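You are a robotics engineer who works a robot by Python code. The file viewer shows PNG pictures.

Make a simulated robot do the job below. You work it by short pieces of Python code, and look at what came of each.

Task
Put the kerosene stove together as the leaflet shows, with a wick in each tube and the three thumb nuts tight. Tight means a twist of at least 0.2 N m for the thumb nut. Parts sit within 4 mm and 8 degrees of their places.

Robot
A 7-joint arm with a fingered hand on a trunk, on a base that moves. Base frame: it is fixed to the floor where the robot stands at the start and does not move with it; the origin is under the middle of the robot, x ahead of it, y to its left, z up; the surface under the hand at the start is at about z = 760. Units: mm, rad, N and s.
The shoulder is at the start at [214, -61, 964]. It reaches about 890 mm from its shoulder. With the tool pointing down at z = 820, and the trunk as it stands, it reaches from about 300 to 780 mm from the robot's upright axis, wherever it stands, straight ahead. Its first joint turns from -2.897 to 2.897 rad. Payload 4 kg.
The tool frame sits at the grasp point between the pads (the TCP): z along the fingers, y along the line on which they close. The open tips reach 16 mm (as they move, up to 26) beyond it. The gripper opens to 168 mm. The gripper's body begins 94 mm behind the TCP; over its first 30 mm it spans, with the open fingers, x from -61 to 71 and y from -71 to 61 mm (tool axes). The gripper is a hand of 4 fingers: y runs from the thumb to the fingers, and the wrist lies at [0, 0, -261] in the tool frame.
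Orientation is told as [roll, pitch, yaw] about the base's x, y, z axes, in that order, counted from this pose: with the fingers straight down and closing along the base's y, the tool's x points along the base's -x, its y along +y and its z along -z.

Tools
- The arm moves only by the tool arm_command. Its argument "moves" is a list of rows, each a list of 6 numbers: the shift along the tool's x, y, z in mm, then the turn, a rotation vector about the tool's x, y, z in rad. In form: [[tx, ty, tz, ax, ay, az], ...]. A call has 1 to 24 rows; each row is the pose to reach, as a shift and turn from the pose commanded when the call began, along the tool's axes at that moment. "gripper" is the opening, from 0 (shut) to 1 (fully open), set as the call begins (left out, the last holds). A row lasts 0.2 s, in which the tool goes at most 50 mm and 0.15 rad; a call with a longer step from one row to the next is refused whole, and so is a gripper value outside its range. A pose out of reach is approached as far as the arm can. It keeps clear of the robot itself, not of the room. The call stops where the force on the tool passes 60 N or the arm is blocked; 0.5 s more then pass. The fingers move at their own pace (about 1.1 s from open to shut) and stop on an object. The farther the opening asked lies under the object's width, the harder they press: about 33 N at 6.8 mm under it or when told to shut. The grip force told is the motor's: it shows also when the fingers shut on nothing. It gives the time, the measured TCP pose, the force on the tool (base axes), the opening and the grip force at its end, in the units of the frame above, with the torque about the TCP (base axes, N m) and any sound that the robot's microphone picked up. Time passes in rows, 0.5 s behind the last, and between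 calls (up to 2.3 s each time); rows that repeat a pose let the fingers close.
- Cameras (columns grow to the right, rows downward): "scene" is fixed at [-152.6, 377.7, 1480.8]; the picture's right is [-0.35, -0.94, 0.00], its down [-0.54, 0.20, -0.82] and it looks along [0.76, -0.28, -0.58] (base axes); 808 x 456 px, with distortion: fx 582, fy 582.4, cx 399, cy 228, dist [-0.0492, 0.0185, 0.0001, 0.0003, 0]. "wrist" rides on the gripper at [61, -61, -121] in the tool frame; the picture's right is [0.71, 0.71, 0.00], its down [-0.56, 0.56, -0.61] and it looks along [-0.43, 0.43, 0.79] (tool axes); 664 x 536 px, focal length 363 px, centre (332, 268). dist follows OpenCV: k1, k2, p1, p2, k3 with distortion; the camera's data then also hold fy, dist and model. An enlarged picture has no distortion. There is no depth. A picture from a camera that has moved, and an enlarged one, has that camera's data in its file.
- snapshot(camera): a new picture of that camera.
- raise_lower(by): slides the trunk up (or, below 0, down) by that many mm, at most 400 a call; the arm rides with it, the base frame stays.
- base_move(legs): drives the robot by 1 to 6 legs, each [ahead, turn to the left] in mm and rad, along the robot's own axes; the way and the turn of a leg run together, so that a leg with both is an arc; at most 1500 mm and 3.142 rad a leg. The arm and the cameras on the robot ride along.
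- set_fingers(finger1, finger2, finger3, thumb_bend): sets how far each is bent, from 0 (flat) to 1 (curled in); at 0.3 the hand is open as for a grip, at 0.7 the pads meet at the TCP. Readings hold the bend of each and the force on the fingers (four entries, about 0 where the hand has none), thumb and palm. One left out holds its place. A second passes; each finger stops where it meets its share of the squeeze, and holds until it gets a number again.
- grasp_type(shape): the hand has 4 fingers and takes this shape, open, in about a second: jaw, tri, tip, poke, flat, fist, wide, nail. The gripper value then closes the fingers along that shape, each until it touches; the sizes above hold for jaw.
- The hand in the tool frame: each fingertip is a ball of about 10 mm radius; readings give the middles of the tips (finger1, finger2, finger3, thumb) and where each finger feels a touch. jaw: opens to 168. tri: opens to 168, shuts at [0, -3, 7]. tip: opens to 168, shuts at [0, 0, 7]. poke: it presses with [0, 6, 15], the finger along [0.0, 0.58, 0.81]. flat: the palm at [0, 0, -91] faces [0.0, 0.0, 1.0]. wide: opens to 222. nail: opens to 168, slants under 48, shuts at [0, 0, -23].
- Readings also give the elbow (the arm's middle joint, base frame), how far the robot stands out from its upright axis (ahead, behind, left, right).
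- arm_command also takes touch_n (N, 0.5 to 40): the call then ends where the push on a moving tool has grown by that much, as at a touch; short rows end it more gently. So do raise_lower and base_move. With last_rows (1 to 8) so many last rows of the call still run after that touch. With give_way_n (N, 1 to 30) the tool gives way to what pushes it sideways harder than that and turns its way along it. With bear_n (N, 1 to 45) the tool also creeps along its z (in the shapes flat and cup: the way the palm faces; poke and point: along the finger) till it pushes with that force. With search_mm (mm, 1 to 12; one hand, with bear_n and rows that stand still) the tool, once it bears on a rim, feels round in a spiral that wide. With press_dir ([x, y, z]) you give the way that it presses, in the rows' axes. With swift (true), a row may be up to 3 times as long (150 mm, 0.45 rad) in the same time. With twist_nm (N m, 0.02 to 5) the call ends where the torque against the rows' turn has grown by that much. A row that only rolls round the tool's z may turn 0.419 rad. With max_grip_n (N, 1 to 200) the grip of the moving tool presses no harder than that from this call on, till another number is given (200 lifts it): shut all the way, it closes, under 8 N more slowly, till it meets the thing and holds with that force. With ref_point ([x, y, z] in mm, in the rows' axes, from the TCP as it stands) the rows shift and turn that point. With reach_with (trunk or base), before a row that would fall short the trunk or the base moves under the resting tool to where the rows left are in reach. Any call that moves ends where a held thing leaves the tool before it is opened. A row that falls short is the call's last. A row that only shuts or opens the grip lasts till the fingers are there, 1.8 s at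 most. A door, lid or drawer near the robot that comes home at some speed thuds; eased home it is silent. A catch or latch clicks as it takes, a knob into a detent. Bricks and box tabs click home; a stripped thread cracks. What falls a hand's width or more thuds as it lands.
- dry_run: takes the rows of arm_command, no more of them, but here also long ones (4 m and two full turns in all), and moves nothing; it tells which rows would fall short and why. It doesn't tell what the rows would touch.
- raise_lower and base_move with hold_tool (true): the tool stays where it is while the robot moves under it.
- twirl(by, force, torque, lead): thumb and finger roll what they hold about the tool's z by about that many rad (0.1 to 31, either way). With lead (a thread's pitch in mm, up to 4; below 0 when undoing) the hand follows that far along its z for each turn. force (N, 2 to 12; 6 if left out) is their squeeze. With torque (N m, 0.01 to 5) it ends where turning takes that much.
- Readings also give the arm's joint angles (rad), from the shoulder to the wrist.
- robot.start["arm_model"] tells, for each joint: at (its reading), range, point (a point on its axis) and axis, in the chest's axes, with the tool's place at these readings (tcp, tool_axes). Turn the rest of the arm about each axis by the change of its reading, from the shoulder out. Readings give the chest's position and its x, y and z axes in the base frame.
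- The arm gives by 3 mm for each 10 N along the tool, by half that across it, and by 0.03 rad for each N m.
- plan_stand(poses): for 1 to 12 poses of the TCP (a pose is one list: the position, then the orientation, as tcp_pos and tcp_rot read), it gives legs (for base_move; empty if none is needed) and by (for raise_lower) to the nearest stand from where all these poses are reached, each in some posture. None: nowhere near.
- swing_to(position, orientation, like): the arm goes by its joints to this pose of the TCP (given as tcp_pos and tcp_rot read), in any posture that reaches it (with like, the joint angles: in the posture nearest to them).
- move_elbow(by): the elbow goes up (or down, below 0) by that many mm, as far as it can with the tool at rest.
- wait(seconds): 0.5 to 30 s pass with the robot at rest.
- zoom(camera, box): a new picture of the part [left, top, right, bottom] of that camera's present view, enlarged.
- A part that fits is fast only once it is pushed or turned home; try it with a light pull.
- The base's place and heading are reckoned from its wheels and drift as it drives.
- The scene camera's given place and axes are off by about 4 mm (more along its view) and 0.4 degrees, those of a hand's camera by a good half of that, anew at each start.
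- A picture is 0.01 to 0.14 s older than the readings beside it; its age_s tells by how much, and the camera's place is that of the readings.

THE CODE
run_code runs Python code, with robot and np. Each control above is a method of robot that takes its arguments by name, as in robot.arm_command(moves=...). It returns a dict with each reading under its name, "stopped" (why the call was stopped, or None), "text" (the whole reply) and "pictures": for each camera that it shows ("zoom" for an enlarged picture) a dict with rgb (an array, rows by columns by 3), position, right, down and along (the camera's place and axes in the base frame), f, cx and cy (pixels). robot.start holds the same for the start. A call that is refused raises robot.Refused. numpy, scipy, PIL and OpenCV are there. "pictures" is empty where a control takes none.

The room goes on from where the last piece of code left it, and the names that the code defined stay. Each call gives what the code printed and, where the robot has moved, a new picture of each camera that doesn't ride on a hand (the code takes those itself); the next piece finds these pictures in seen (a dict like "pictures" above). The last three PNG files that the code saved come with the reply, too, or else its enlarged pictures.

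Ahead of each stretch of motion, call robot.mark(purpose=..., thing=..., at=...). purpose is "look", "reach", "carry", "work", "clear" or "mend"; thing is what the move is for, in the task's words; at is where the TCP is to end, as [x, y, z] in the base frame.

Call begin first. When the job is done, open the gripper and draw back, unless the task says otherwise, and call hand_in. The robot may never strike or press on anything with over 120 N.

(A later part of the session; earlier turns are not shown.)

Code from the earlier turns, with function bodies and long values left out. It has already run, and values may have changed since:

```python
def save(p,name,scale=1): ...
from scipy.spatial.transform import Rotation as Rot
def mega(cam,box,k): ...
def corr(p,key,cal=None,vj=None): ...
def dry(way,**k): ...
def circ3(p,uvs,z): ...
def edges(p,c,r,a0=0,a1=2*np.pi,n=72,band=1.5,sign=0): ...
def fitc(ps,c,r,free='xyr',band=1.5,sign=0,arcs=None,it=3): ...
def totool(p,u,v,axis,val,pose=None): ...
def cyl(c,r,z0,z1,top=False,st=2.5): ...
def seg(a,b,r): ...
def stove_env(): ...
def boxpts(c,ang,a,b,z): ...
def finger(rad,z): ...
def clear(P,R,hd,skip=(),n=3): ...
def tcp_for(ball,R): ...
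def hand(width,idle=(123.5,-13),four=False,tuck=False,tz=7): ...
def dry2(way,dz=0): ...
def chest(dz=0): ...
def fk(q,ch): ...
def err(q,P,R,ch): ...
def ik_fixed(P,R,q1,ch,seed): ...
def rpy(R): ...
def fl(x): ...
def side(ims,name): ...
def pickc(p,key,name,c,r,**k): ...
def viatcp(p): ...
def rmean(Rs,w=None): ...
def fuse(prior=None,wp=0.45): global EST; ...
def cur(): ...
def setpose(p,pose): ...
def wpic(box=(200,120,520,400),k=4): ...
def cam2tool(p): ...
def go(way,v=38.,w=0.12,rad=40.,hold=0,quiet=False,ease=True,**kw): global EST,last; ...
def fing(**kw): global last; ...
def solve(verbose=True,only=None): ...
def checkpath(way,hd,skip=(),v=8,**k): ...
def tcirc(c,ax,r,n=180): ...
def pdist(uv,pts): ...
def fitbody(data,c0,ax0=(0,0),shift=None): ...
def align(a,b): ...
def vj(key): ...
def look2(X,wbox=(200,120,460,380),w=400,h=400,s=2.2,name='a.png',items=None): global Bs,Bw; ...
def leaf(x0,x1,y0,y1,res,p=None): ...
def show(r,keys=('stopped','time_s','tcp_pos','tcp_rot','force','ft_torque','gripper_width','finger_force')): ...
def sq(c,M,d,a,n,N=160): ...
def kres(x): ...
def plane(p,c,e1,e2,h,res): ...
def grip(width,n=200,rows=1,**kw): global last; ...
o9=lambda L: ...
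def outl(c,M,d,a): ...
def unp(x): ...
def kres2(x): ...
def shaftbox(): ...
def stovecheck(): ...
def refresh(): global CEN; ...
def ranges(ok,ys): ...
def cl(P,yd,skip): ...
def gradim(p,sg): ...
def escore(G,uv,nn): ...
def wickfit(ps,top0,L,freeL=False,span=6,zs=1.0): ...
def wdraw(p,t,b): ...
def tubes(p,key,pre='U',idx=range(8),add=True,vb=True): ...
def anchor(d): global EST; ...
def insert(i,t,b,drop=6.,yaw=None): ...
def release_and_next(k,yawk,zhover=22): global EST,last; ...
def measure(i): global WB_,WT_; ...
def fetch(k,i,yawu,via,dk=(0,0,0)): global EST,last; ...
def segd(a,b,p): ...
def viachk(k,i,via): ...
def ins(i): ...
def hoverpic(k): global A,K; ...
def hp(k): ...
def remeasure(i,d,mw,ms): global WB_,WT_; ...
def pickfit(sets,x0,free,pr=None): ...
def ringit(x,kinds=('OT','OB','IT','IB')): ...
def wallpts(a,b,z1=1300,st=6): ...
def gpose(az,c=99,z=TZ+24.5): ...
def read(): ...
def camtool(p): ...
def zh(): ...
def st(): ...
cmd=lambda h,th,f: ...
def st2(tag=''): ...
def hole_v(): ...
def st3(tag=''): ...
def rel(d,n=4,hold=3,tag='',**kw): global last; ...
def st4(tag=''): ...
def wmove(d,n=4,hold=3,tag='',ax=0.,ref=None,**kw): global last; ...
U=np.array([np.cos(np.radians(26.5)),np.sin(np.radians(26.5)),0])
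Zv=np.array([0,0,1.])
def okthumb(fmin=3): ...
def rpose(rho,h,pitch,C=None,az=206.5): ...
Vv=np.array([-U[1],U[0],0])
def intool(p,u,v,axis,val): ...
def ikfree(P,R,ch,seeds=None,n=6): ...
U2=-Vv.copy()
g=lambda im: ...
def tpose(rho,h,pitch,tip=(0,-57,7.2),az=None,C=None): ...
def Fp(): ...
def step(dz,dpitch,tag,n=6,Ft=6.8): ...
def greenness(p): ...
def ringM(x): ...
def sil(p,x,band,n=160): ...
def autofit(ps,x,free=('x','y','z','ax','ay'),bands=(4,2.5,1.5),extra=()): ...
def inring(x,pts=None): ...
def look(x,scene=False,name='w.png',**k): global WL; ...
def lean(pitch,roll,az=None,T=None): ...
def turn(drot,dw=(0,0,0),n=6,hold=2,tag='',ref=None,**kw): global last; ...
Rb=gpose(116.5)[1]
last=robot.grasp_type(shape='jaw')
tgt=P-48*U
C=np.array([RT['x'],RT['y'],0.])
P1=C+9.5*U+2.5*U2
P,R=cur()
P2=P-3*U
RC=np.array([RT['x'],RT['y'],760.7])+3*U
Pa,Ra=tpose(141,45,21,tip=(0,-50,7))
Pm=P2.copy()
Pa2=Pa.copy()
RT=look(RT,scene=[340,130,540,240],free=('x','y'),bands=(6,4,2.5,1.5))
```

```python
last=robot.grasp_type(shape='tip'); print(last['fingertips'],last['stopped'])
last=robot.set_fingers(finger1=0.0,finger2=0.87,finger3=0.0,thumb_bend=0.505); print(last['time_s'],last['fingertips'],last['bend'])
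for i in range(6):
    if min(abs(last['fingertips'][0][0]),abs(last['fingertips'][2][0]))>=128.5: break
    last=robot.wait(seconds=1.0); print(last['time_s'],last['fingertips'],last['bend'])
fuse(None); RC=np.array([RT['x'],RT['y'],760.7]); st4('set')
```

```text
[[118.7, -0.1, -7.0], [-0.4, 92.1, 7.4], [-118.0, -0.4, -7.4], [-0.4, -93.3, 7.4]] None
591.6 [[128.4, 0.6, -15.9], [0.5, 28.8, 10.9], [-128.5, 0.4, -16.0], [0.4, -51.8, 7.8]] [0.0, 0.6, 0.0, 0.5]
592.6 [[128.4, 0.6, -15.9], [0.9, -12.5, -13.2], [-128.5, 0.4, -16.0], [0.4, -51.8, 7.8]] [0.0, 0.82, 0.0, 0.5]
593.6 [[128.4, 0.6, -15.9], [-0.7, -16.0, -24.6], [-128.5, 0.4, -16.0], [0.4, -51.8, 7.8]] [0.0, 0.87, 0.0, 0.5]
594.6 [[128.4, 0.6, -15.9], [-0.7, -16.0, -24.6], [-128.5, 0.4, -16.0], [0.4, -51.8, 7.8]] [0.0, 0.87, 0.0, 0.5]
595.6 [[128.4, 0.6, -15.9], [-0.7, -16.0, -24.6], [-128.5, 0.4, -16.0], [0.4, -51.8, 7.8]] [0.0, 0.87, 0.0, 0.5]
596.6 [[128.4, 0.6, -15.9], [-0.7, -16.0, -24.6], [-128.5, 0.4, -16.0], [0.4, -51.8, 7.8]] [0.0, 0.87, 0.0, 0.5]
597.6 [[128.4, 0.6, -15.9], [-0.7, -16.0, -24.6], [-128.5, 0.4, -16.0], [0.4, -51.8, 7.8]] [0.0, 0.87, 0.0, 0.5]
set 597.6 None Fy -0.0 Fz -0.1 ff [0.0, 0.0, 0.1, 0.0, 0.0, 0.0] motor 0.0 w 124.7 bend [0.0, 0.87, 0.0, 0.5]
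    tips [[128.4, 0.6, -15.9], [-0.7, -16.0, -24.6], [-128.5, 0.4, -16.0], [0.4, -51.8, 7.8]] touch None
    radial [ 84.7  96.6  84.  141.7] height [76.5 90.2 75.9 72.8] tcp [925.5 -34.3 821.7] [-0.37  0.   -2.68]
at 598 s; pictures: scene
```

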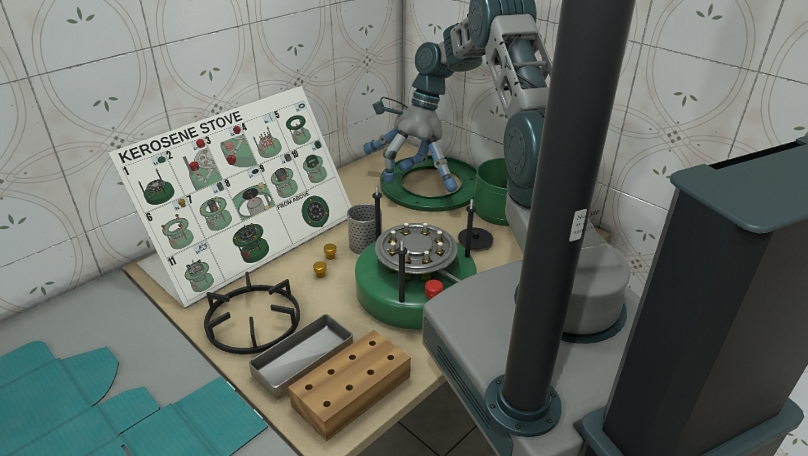

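```python
T=np.array([0,-51.8,7.6])
Pa,Ra=tpose(139.5,16,20.7,tip=T); Pb,_=tpose(139.5,8.3,20.7,tip=T)
robot.mark(purpose='reach',thing='top ring',at=[float(x) for x in Pb])
go([(Pa,Ra)],v=16); st4('over')
go([(Pb,Ra)],v=1.5,ease=False,touch_n=3,hold=2); st4('down')
RT=look(RT,scene=[340,130,540,240],free=('x','y'))
```

```text
est [925.35 -36.01 764.34] [-0.367, 0.002, -2.676] stopped=None | time_s=598.9 | force=[-0.3, 0.1, 0.2] | ft_torque=[0.03, -0.01, 0.0] | gripper_width=124.7 | finger_force=0.0
over 598.9 None Fy -0.2 Fz 0.2 ff [0.0, 0.0, 0.0, 0.0, 0.1, 0.0] motor 0.0 w 124.7 bend [0.0, 0.87, 0.0, 0.5]
    tips [[128.4, 0.6, -15.9], [-0.7, -16.0, -24.6], [-128.5, 0.4, -16.0], [0.4, -51.8, 7.8]] touch None
    radial [ 83.2  95.2  82.7 140.3] height [19.  32.8 18.7 15.4] tcp [925.4 -36.  764.3] [-0.37  0.   -2.68]
est [924.27 -36.62 757.52] [-0.36, -0.005, -2.686] stopped=None | time_s=600.5 | force=[-0.8, -0.5, 0.3] | ft_torque=[0.01, -0.02, 0.0] | gripper_width=124.7 | finger_force=0.0
down 600.5 None Fy 0.3 Fz 0.3 ff [0.1, 0.0, 0.0, 0.0, 0.0, 0.0] motor 0.0 w 124.7 bend [0.0, 0.87, 0.0, 0.5]
    tips [[128.4, 0.6, -15.9], [-0.7, -16.0, -24.6], [-128.5, 0.4, -16.0], [0.4, -51.8, 7.8]] touch None
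    radial [ 82.1  95.4  83.9 140.3] height [11.4 26.  12.8  8.3] tcp [924.3 -36.6 757.5] [-0.36 -0.01 -2.69]
[70, 150] {'x': (965.074, 0.066), 'y': (-115.944, 0.05)} rms 0.54
tips (rho,h) [(151.5, 11.8), (95.4, 26.6), (154.4, 13.4), (140.4, 9.0)] delta 20.8 roll -0.3 tilt 0.2 lowest -1.2
at 601 s; pictures: scene, w.png, z.png
```

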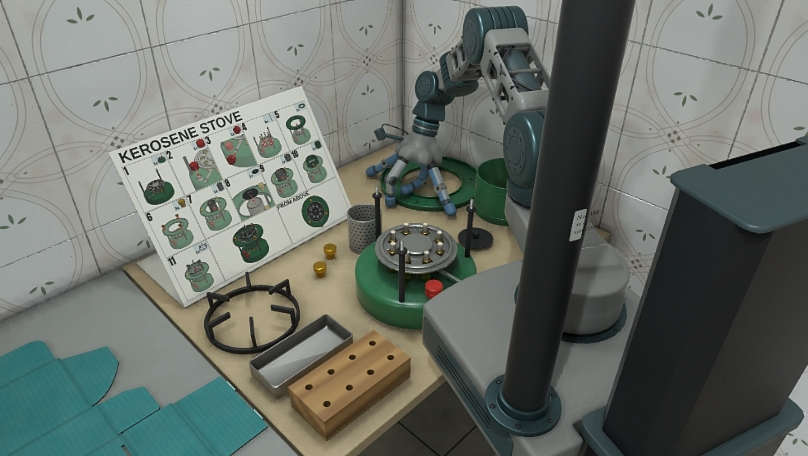

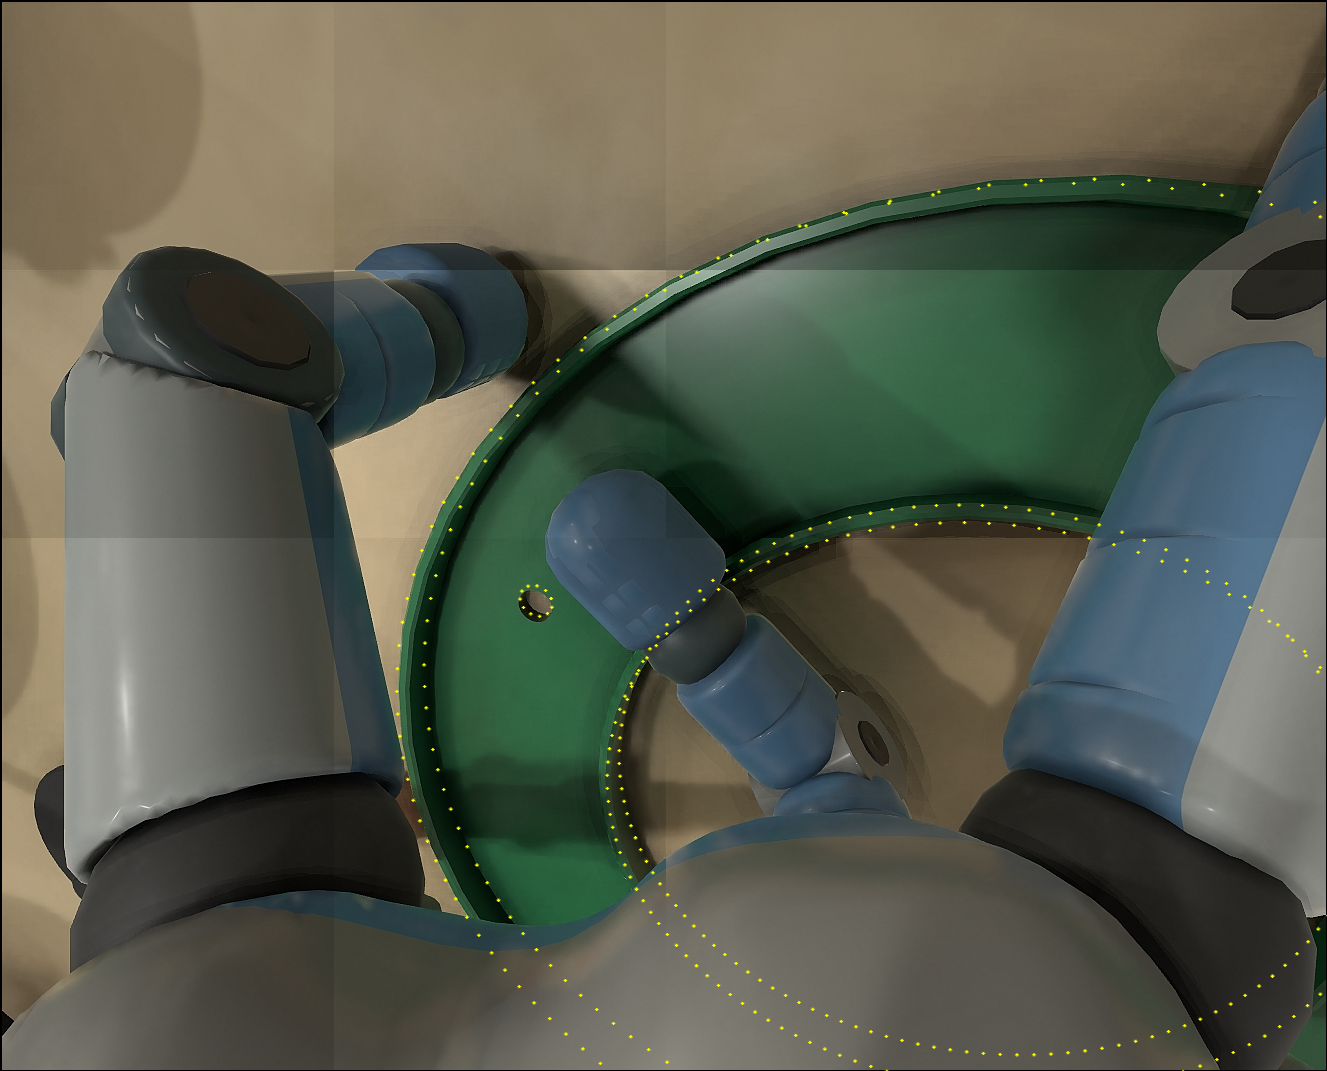

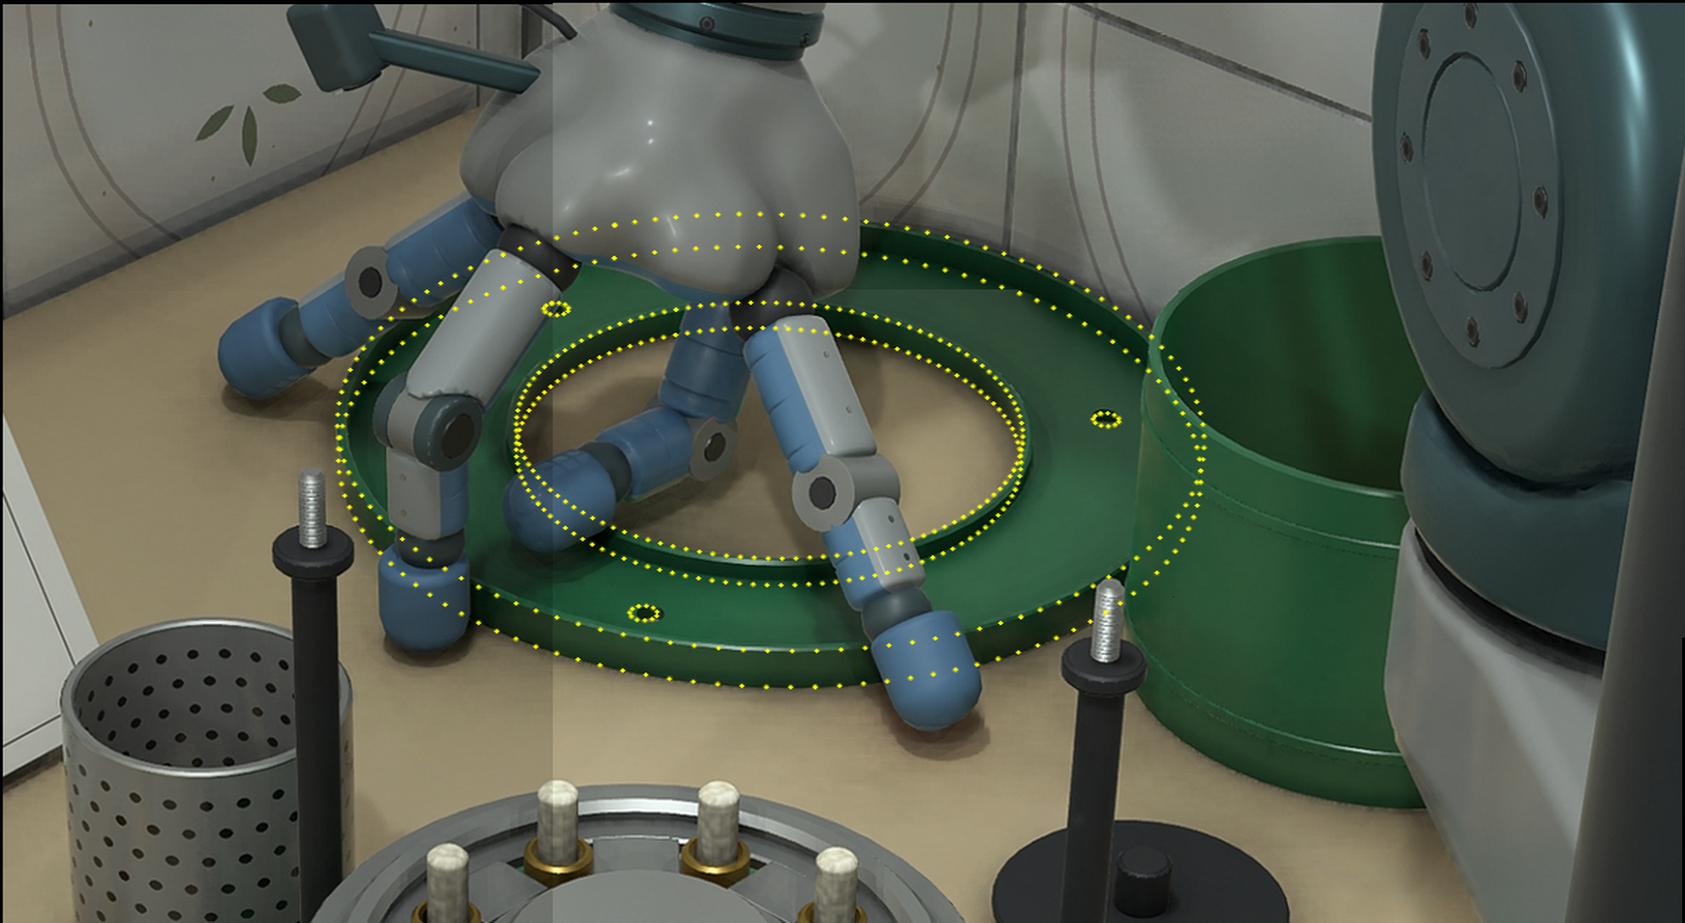

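```python
def Rp(p): return Rb@Rot.from_rotvec([np.radians(p),0,0]).as_matrix()
def qs(tag):
    F=np.array(last.get('mean force') or last['force'])
    print(tag,last['time_s'],str(last['stopped'])[:60],'Fp %.1f Fz %.1f'%(-F@U2,F[2]),'ff',last['finger forces'],'bend',last['bend'],'\n    f2',last['fingertips'][1],'th',last['fingertips'][3],'touch',last.get('touch'),'tcp',last['tcp_pos'],last['tcp_rot'])
def fl(r): return [float(x) for x in r]
REF=[0.,-51.5,7.5]
robot.mark(purpose='work',thing='top ring',at=fl(tpose(125,39.3,22.5,tip=T)[0]))
p0=20.7; R0_=Rp(p0); fr=[0.08,0.25,0.46,0.68,0.88,1.0]
d=R0_.T@U2
last=robot.arm_command(moves=[fl(np.r_[d*s,0,0,0]) for s in (2.5,5,7,8.5,10,11.2,12.2,13,13)],max_grip_n=40); qs('push')
F=last['finger forces'][4]
ok=(not last['stopped']) and last.get('touch') and last['touch'][3] and F>2.6
if ok:
    e=float(np.clip((6.4-F)/0.85,0,4.5)); dz=R0_.T@Zv
    rows=[fl(np.r_[d*e*0.6,0,0,0]),fl(np.r_[d*e,0,0,0])]+[fl(np.r_[d*(e+0.8*s)+dz*31*s,np.radians(-27)*s,0,0]) for s in fr]
    last=robot.arm_command(moves=rows,ref_point=REF); qs('lift')
    ok=(not last['stopped']) and okthumb(3.0)
if ok:
    last=robot.set_fingers(finger2=0.672); qs('open')
    if last['fingertips'][1][1]<9: last=robot.wait(seconds=0.5); qs('wait')
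    ok=okthumb(3.0) and last['fingertips'][1][1]>=9
if ok:
    F=last['finger forces'][4]; b=float(np.clip((F+1.5-6.5)/0.85,-0.5,3)); d=Rp(p0-27).T@U2
    last=robot.arm_command(moves=[fl(np.r_[-d*b*s,np.radians(28.8)*s,0,0]) for s in fr],ref_point=REF,max_grip_n=9); qs('pitch')
    ok=(not last['stopped']) and okthumb(3.0)
if ok:
    last=robot.set_fingers(finger2=0.73); qs('hook')
fuse(None); st4('end'); print(ok)
import copy
RT0=copy.deepcopy(RT)
w=corr(wpic((0,0,664,536),2),'Wx'); save(w,'w.png'); s=corr(mega('scene',[340,130,540,240],6),'S'); save(s,'z.png',1.4)
```

```text
push 602.8 None Fp 3.1 Fz -0.6 ff [0.0, 0.0, 0.0, 0.0, 3.3, 0.0] bend [0.0, 0.87, 0.0, 0.5] 
    f2 [-0.7, -16.0, -24.6] th [0.4, -51.8, 7.8] touch [None, None, None, [-0.2, -47.0, 4.0]] tcp [931.5, -48.4, 759.0] [-0.361, -0.006, -2.683]
lift 604.9 None Fp -0.8 Fz 0.1 ff [0.1, 0.1, 0.1, 0.1, 0.0, 0.0] bend [0.0, 0.87, 0.0, 0.5] 
    f2 [-0.7, -16.0, -24.6] th [-0.6, -51.6, 7.3] touch None tcp [932.9, -53.8, 814.1] [0.115, -0.005, -2.685]
end 604.9 None Fy 0.8 Fz 0.1 ff [0.1, 0.1, 0.1, 0.1, 0.0, 0.0] motor 0.1 w 124.4 bend [0.0, 0.87, 0.0, 0.5]
    tips [[128.4, 0.6, -15.9], [-0.7, -16.0, -24.6], [-128.5, 0.4, -16.0], [-0.6, -51.6, 7.3]] touch None
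    radial [ 71.2  89.4  73.  121.1] height [69.4 76.7 70.6 40.9] tcp [933.  -52.7 814.3] [ 0.12 -0.   -2.69]
False
at 605 s; pictures: scene, w.png, z.png
```

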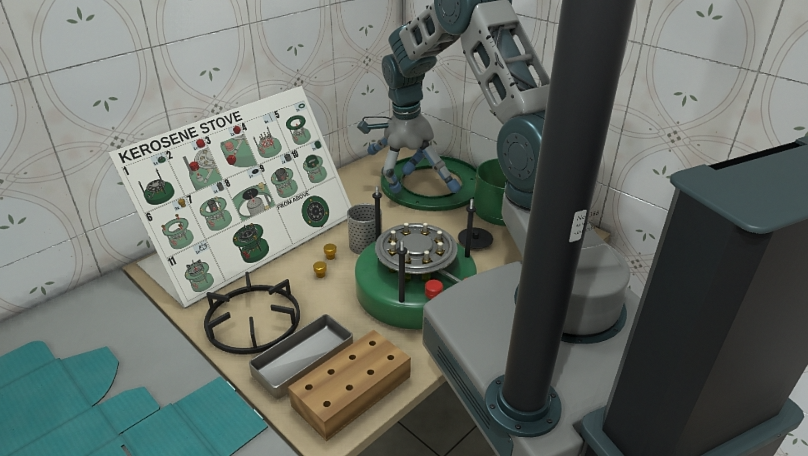

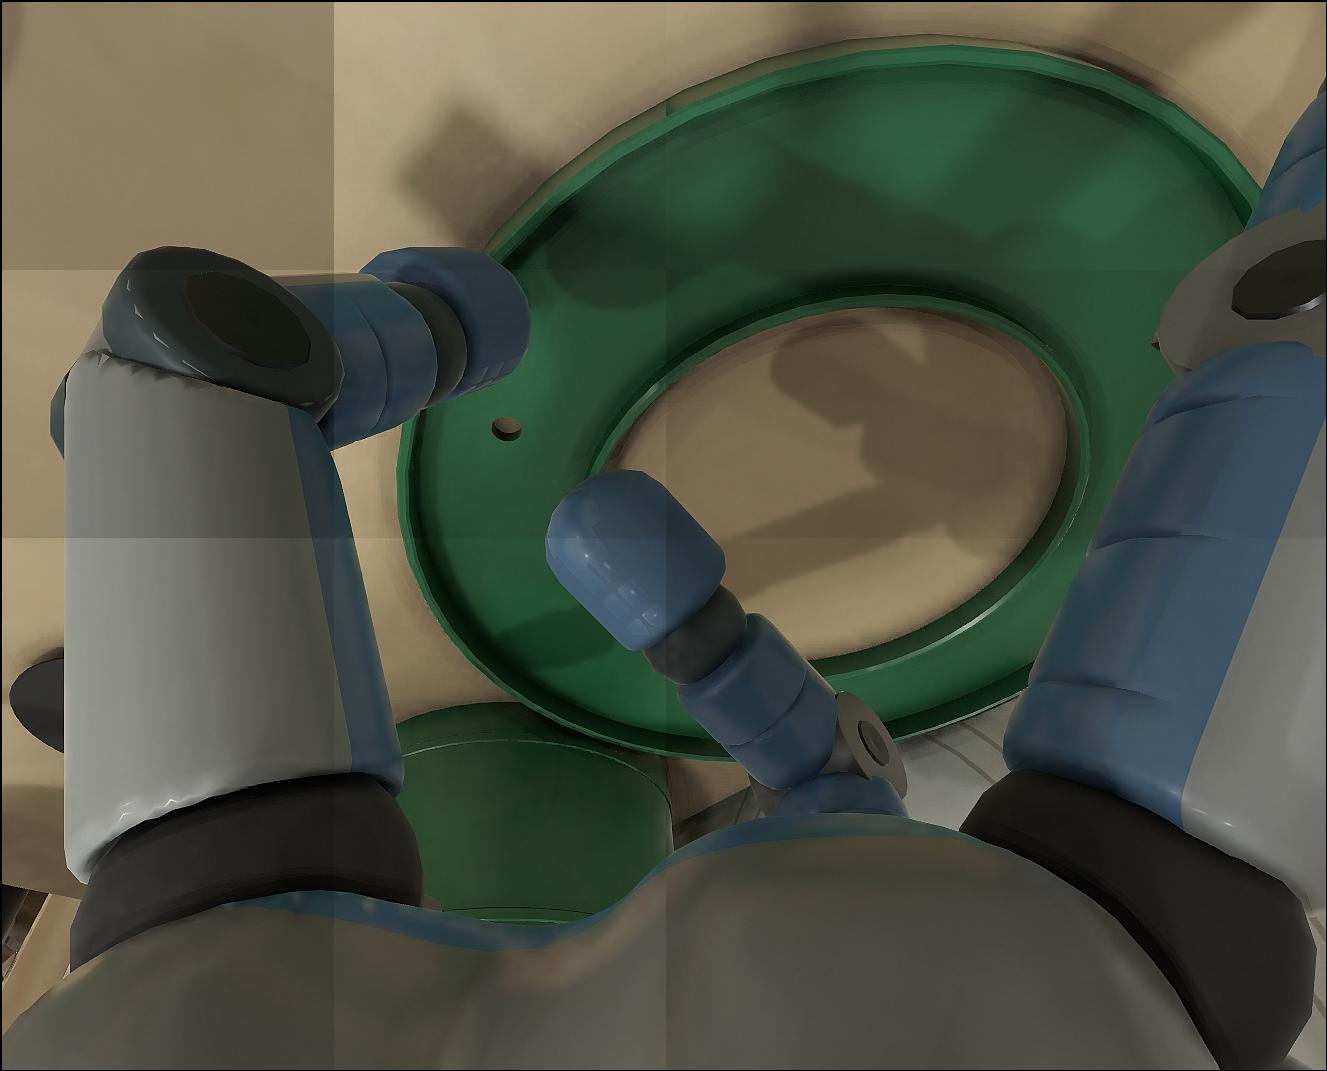

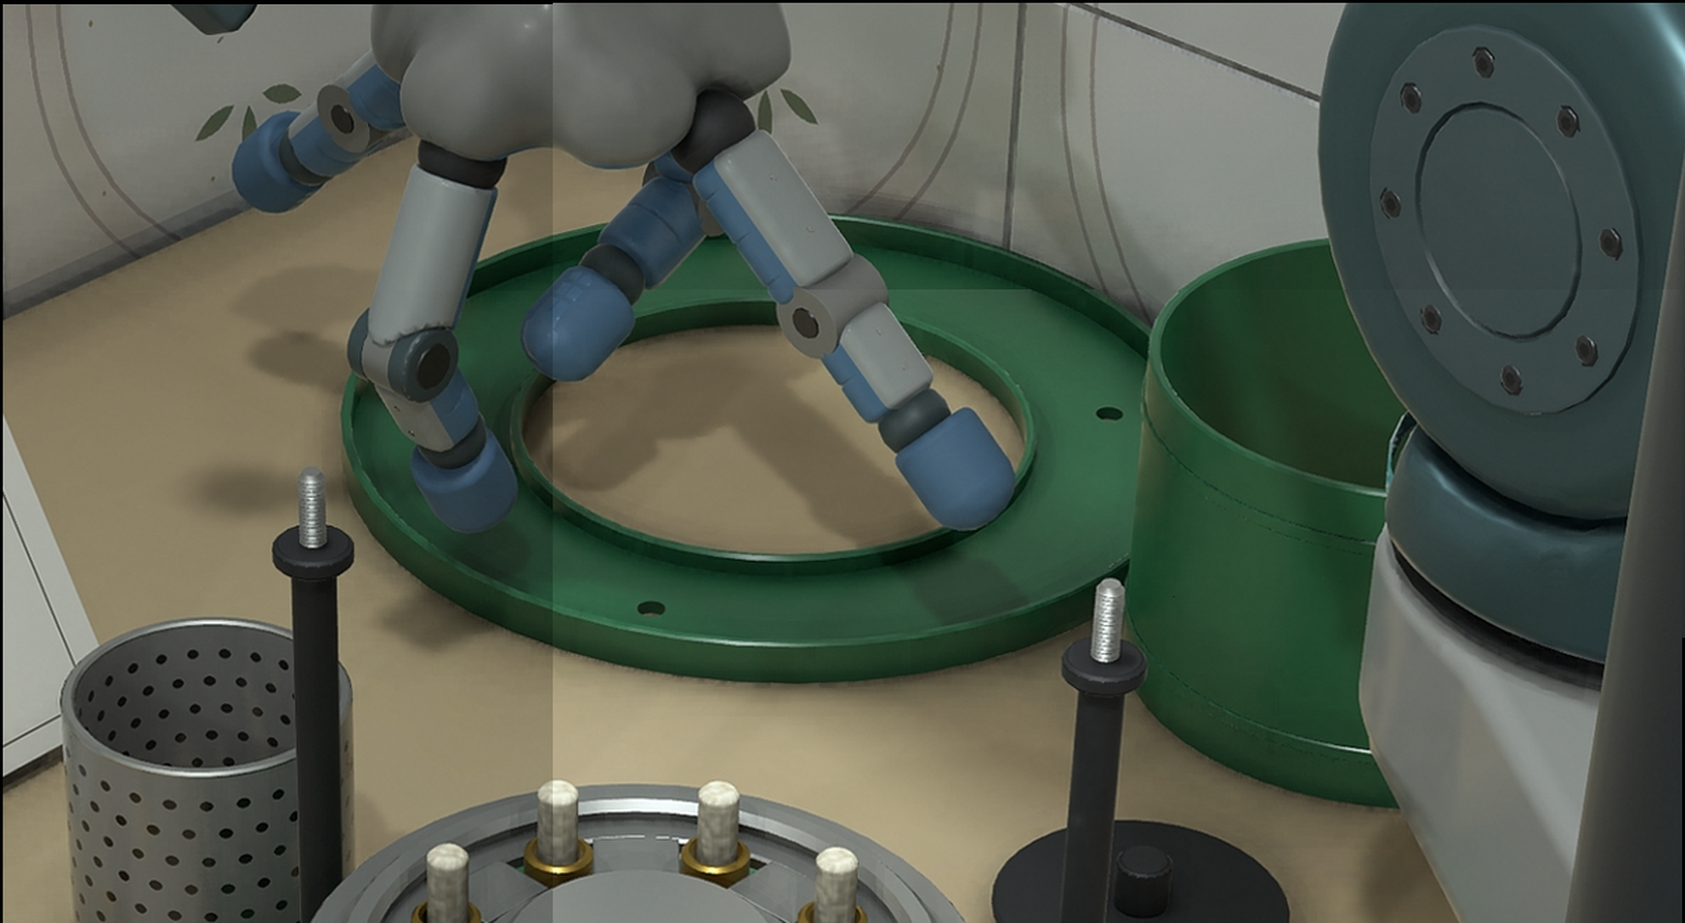

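```python
RT['x'],RT['y']=(RC+2.8*U2)[:2]
RT=look(RT,scene=[340,130,540,240],free=('x','y'),bands=(5,3,1.5))
RC=np.array([RT['x'],RT['y'],760.7]); print('u,v',RC@U,RC@Vv)
T=np.array([-0.4,-51.6,7.4])
Pm,Rm_=tpose(138,30,10,tip=T); Pa,Ra=tpose(137.5,12.5,20.7,tip=T); Pb,_=tpose(137.5,5.5,20.7,tip=T)
robot.mark(purpose='mend',thing='top ring',at=fl(Pb))
go([(Pm,Rm_),(Pa,Ra)],v=14,w=0.09,rad=10); st4('over')
go([(Pb,Ra)],v=0.6,ease=False,touch_n=2.0); st4('down')
```

```text
[151, 171] {'x': (967.035, 0.051), 'y': (-118.201, 0.045)} rms 0.52
tips (rho,h) [(147.3, 69.8), (92.3, 77.2), (150.1, 71.2), (124.1, 41.5)] delta -6.5 roll -0.3 tilt 0.2 lowest -1.2
u,v 812.6917687649778 -537.2711342608025
est [928.31 -39.68 761.46] [-0.357, -0.002, -2.671] stopped=None | time_s=606.7 | force=[-0.2, -0.2, 0.3] | ft_torque=[-0.01, 0.0, 0.0] | gripper_width=124.4 | finger_force=0.0
over 606.7 None Fy 0.1 Fz 0.3 ff [0.1, 0.0, 0.0, 0.0, 0.1, 0.0] motor 0.0 w 124.4 bend [0.0, 0.87, 0.0, 0.5]
    tips [[128.4, 0.6, -15.9], [-0.7, -16.0, -24.6], [-128.5, 0.4, -16.0], [-0.6, -51.6, 7.3]] touch None
    radial [ 82.5  93.9  80.5 138.4] height [15.7 29.9 16.4 12.5] tcp [928.3 -39.7 761.5] [-0.36 -0.   -2.67]
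est [928.78 -40.42 756.35] [-0.366, 0.006, -2.681] stopped=stopped in row 10: the force on the tool changed by as much  | time_s=609.2 | force=[0.0, -0.5, 0.8] | ft_torque=[0.05, 0.02, 0.03] | gripper_width=124.6 | finger_force=0.2
down 609.2 stopped in row 10: the force on the tool changed b Fy 0.4 Fz 0.8 ff [0.0, 0.1, 0.0, 0.0, 1.4, 0.1] motor 0.2 w 124.6 bend [0.0, 0.87, 0.0, 0.5]
    tips [[128.4, 0.6, -15.9], [-0.7, -16.0, -24.6], [-128.5, 0.4, -16.0], [0.0, -51.9, 6.9]] touch [None, None, None, [-1.8, -51.9, 15.6]]
    radial [ 80.2  92.8  80.8 137.6] height [11.6 24.8 10.1  8.3] tcp [928.8 -40.4 756.3] [-0.37  0.01 -2.68]
at 609 s; pictures: scene, w.png, z.png
```

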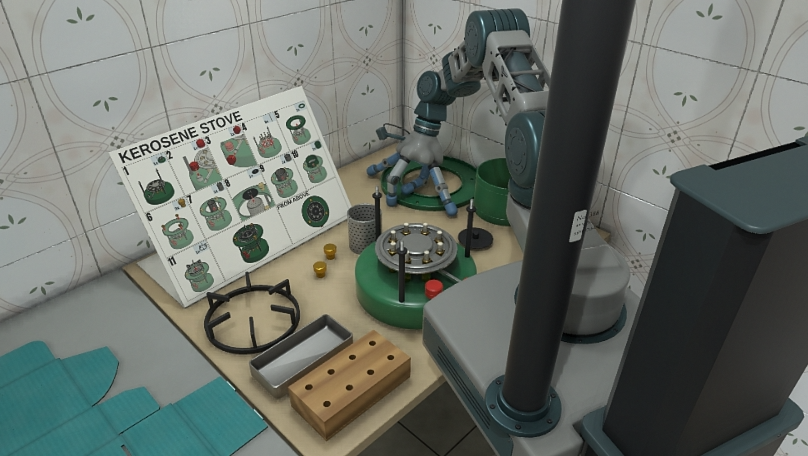

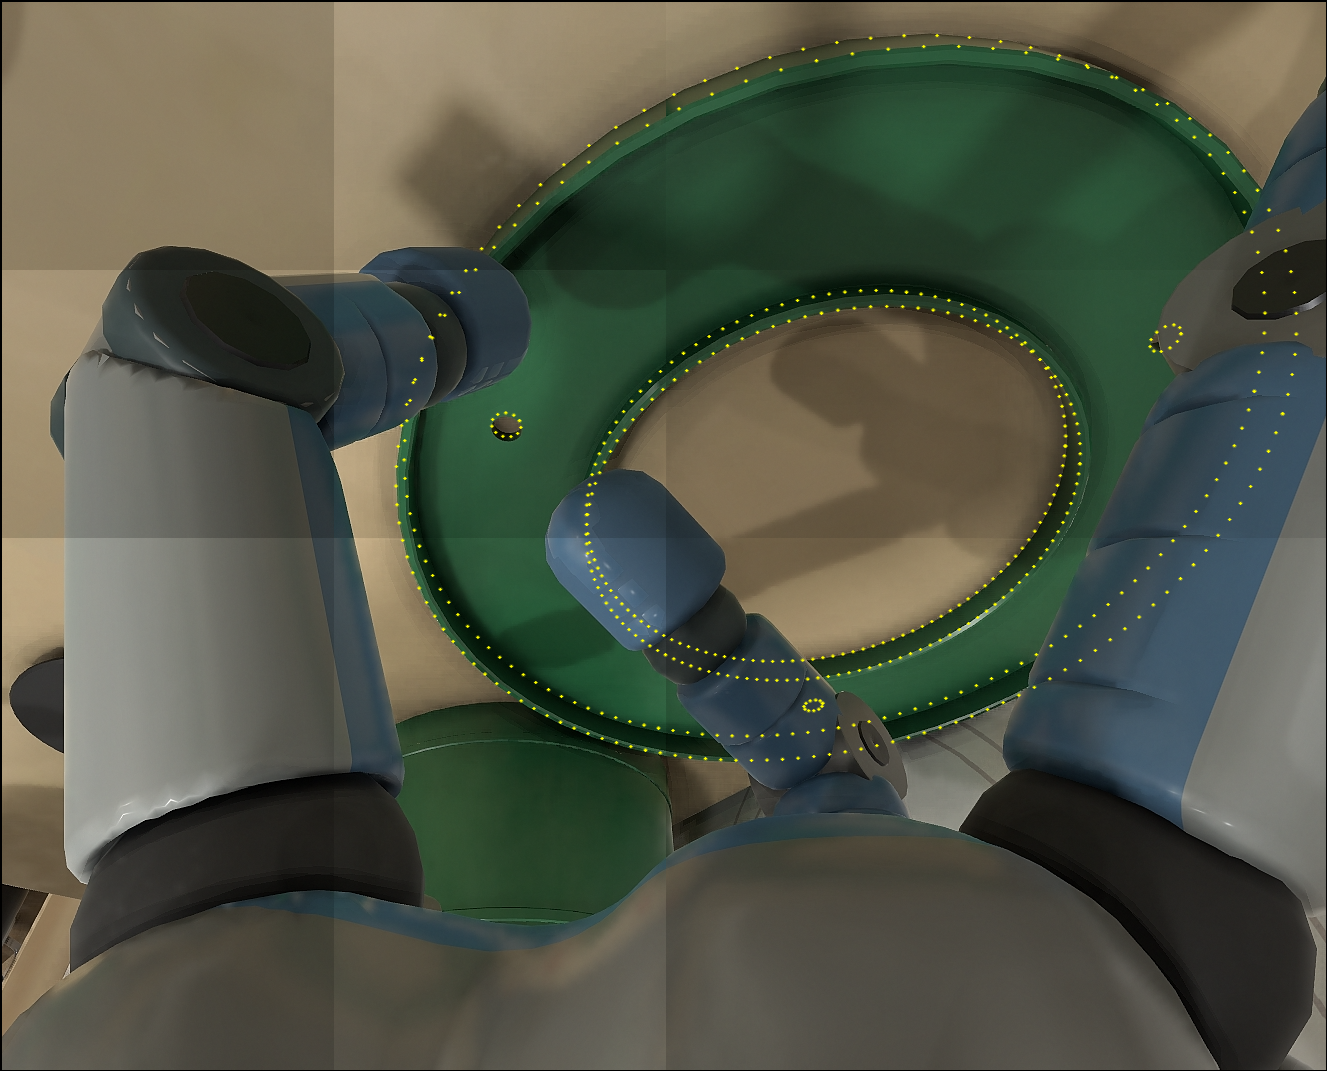

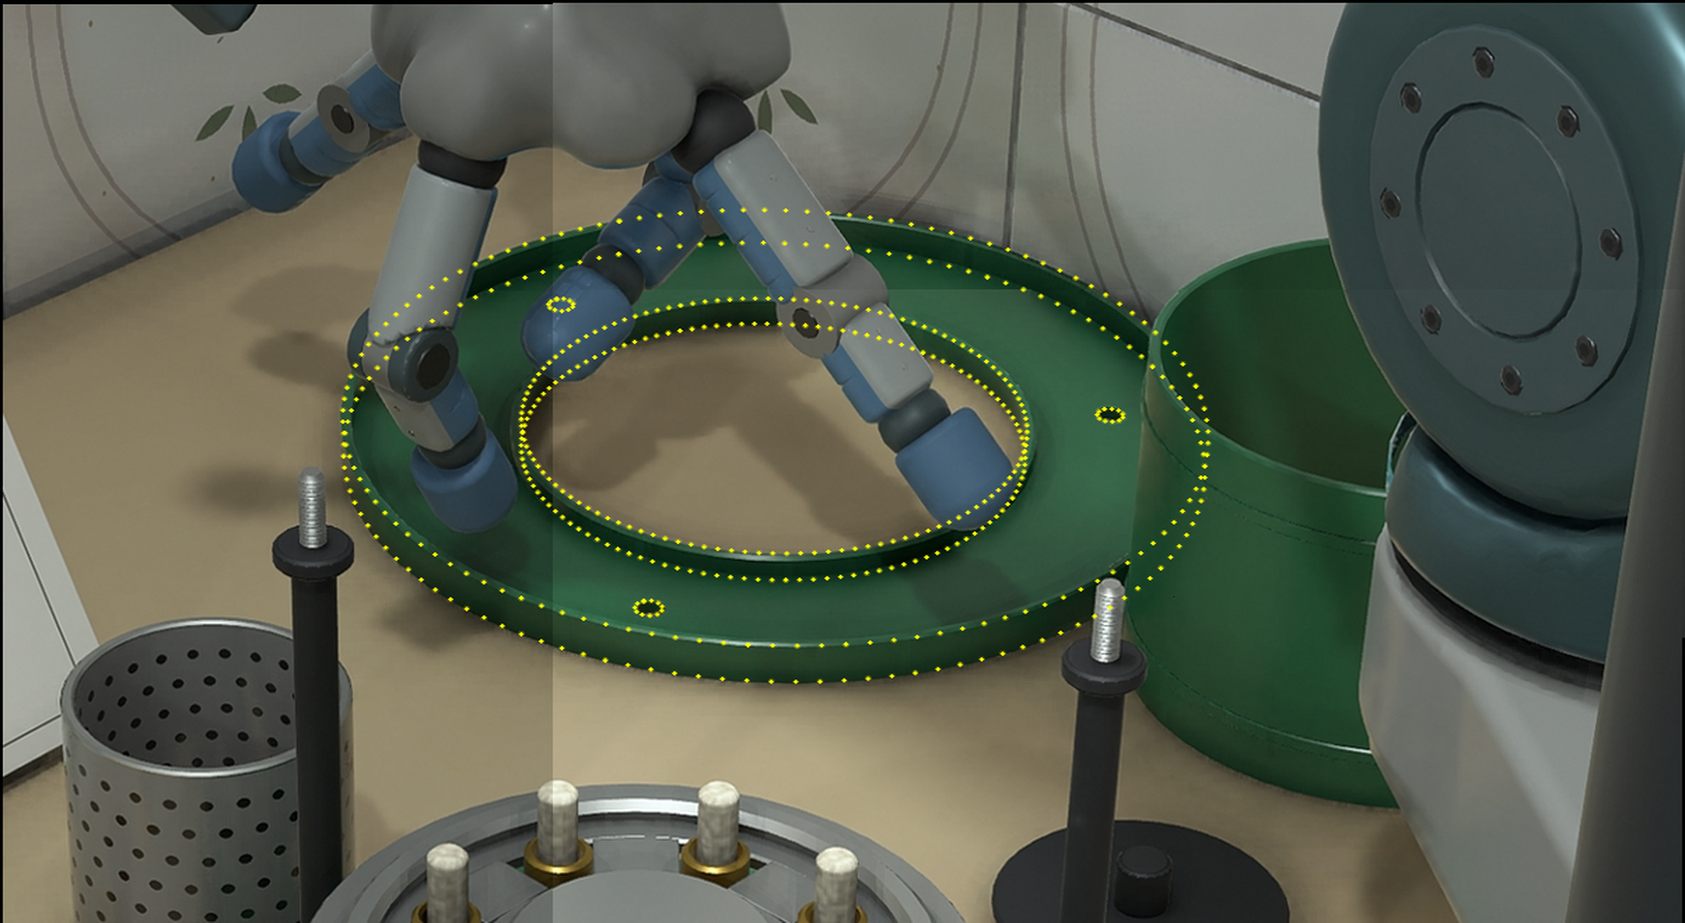

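```python
robot.mark(purpose='work',thing='top ring',at=fl(tpose(128,39.3,22.5,tip=T)[0]))
REF=[0.,-51.7,7.3]
def ease(n,a=0.45):
    w=np.ones(n); w[0]=a; w[-1]=a; return np.cumsum(w)/w.sum()
def lp(p,dz,dp,n,still=0,tag='',H=5.6,**kw):
    global last
    R_=Rp(p); d=R_.T@U2; z=R_.T@Zv
    rows=[[0.]*6]*still+[fl(np.r_[z*dz*s,np.radians(dp)*s,0,0]) for s in ease(n)]
    last=robot.arm_command(moves=rows,ref_point=REF,bear_n=H,press_dir=fl(d),**kw); qs(tag)
    return (not last['stopped']) and okthumb(3.0)
p=20.8; d=Rp(p).T@U2; z=Rp(p).T@Zv
last=robot.arm_command(moves=[fl(np.r_[d*s+z*0.25,0,0,0]) for s in (1.5,3,4.5,6,7.3,8.3)],max_grip_n=40); qs('push')
ok=(not last['stopped']) and last['finger forces'][4]>2.0
if ok: ok=lp(p,18,-8,8,still=3,tag='liftA'); p-=8
if ok: ok=lp(p,13,-18,11,tag='liftB'); p-=18
if ok:
    last=robot.set_fingers(finger2=0.672); qs('open')
    if last['fingertips'][1][1]<9: last=robot.wait(seconds=0.5); qs('wait')
    ok=okthumb(3.0) and last['fingertips'][1][1]>=9
if ok: ok=lp(p,0,27.5,15,tag='pitch',max_grip_n=9); p+=27.5
if ok:
    last=robot.set_fingers(finger2=0.73); qs('hook')
fuse(None); st4('end'); print(ok,p)
w=corr(wpic((0,0,664,536),2),'Wx'); save(w,'w.png'); s=corr(mega('scene',[340,130,540,240],6),'S'); save(s,'z.png',1.4)
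```

```text
push 611.0 None Fp 1.7 Fz 1.1 ff [0.0, 0.0, 0.0, 0.1, 3.0, 0.0] bend [0.0, 0.87, 0.0, 0.5] 
    f2 [-0.7, -16.0, -24.6] th [-0.2, -50.9, 6.9] touch [None, None, None, [-1.7, -47.9, 7.4]] tcp [933.5, -47.9, 756.4] [-0.369, 0.003, -2.679]
liftA 613.7 None Fp -0.1 Fz -0.6 ff [0.0, 0.1, 0.0, 0.1, 0.0, 0.1] bend [0.0, 0.87, 0.0, 0.5] 
    f2 [-0.7, -16.0, -24.6] th [0.7, -52.2, 6.3] touch None tcp [935.0, -52.3, 783.0] [-0.224, 0.005, -2.683]
end 613.7 None Fy 0.1 Fz -0.6 ff [0.0, 0.1, 0.0, 0.1, 0.0, 0.1] motor 0.1 w 124.8 bend [0.0, 0.87, 0.0, 0.5]
    tips [[128.4, 0.6, -15.9], [-0.7, -16.0, -24.6], [-128.5, 0.4, -16.0], [0.7, -52.2, 6.3]] touch None
    radial [ 69.3  84.1  70.6 126.3] height [37.9 49.5 36.8 27.4] tcp [935.3 -51.3 782.1] [-0.23  0.01 -2.68]
False 12.8
at 614 s; pictures: scene, w.png, z.png
```

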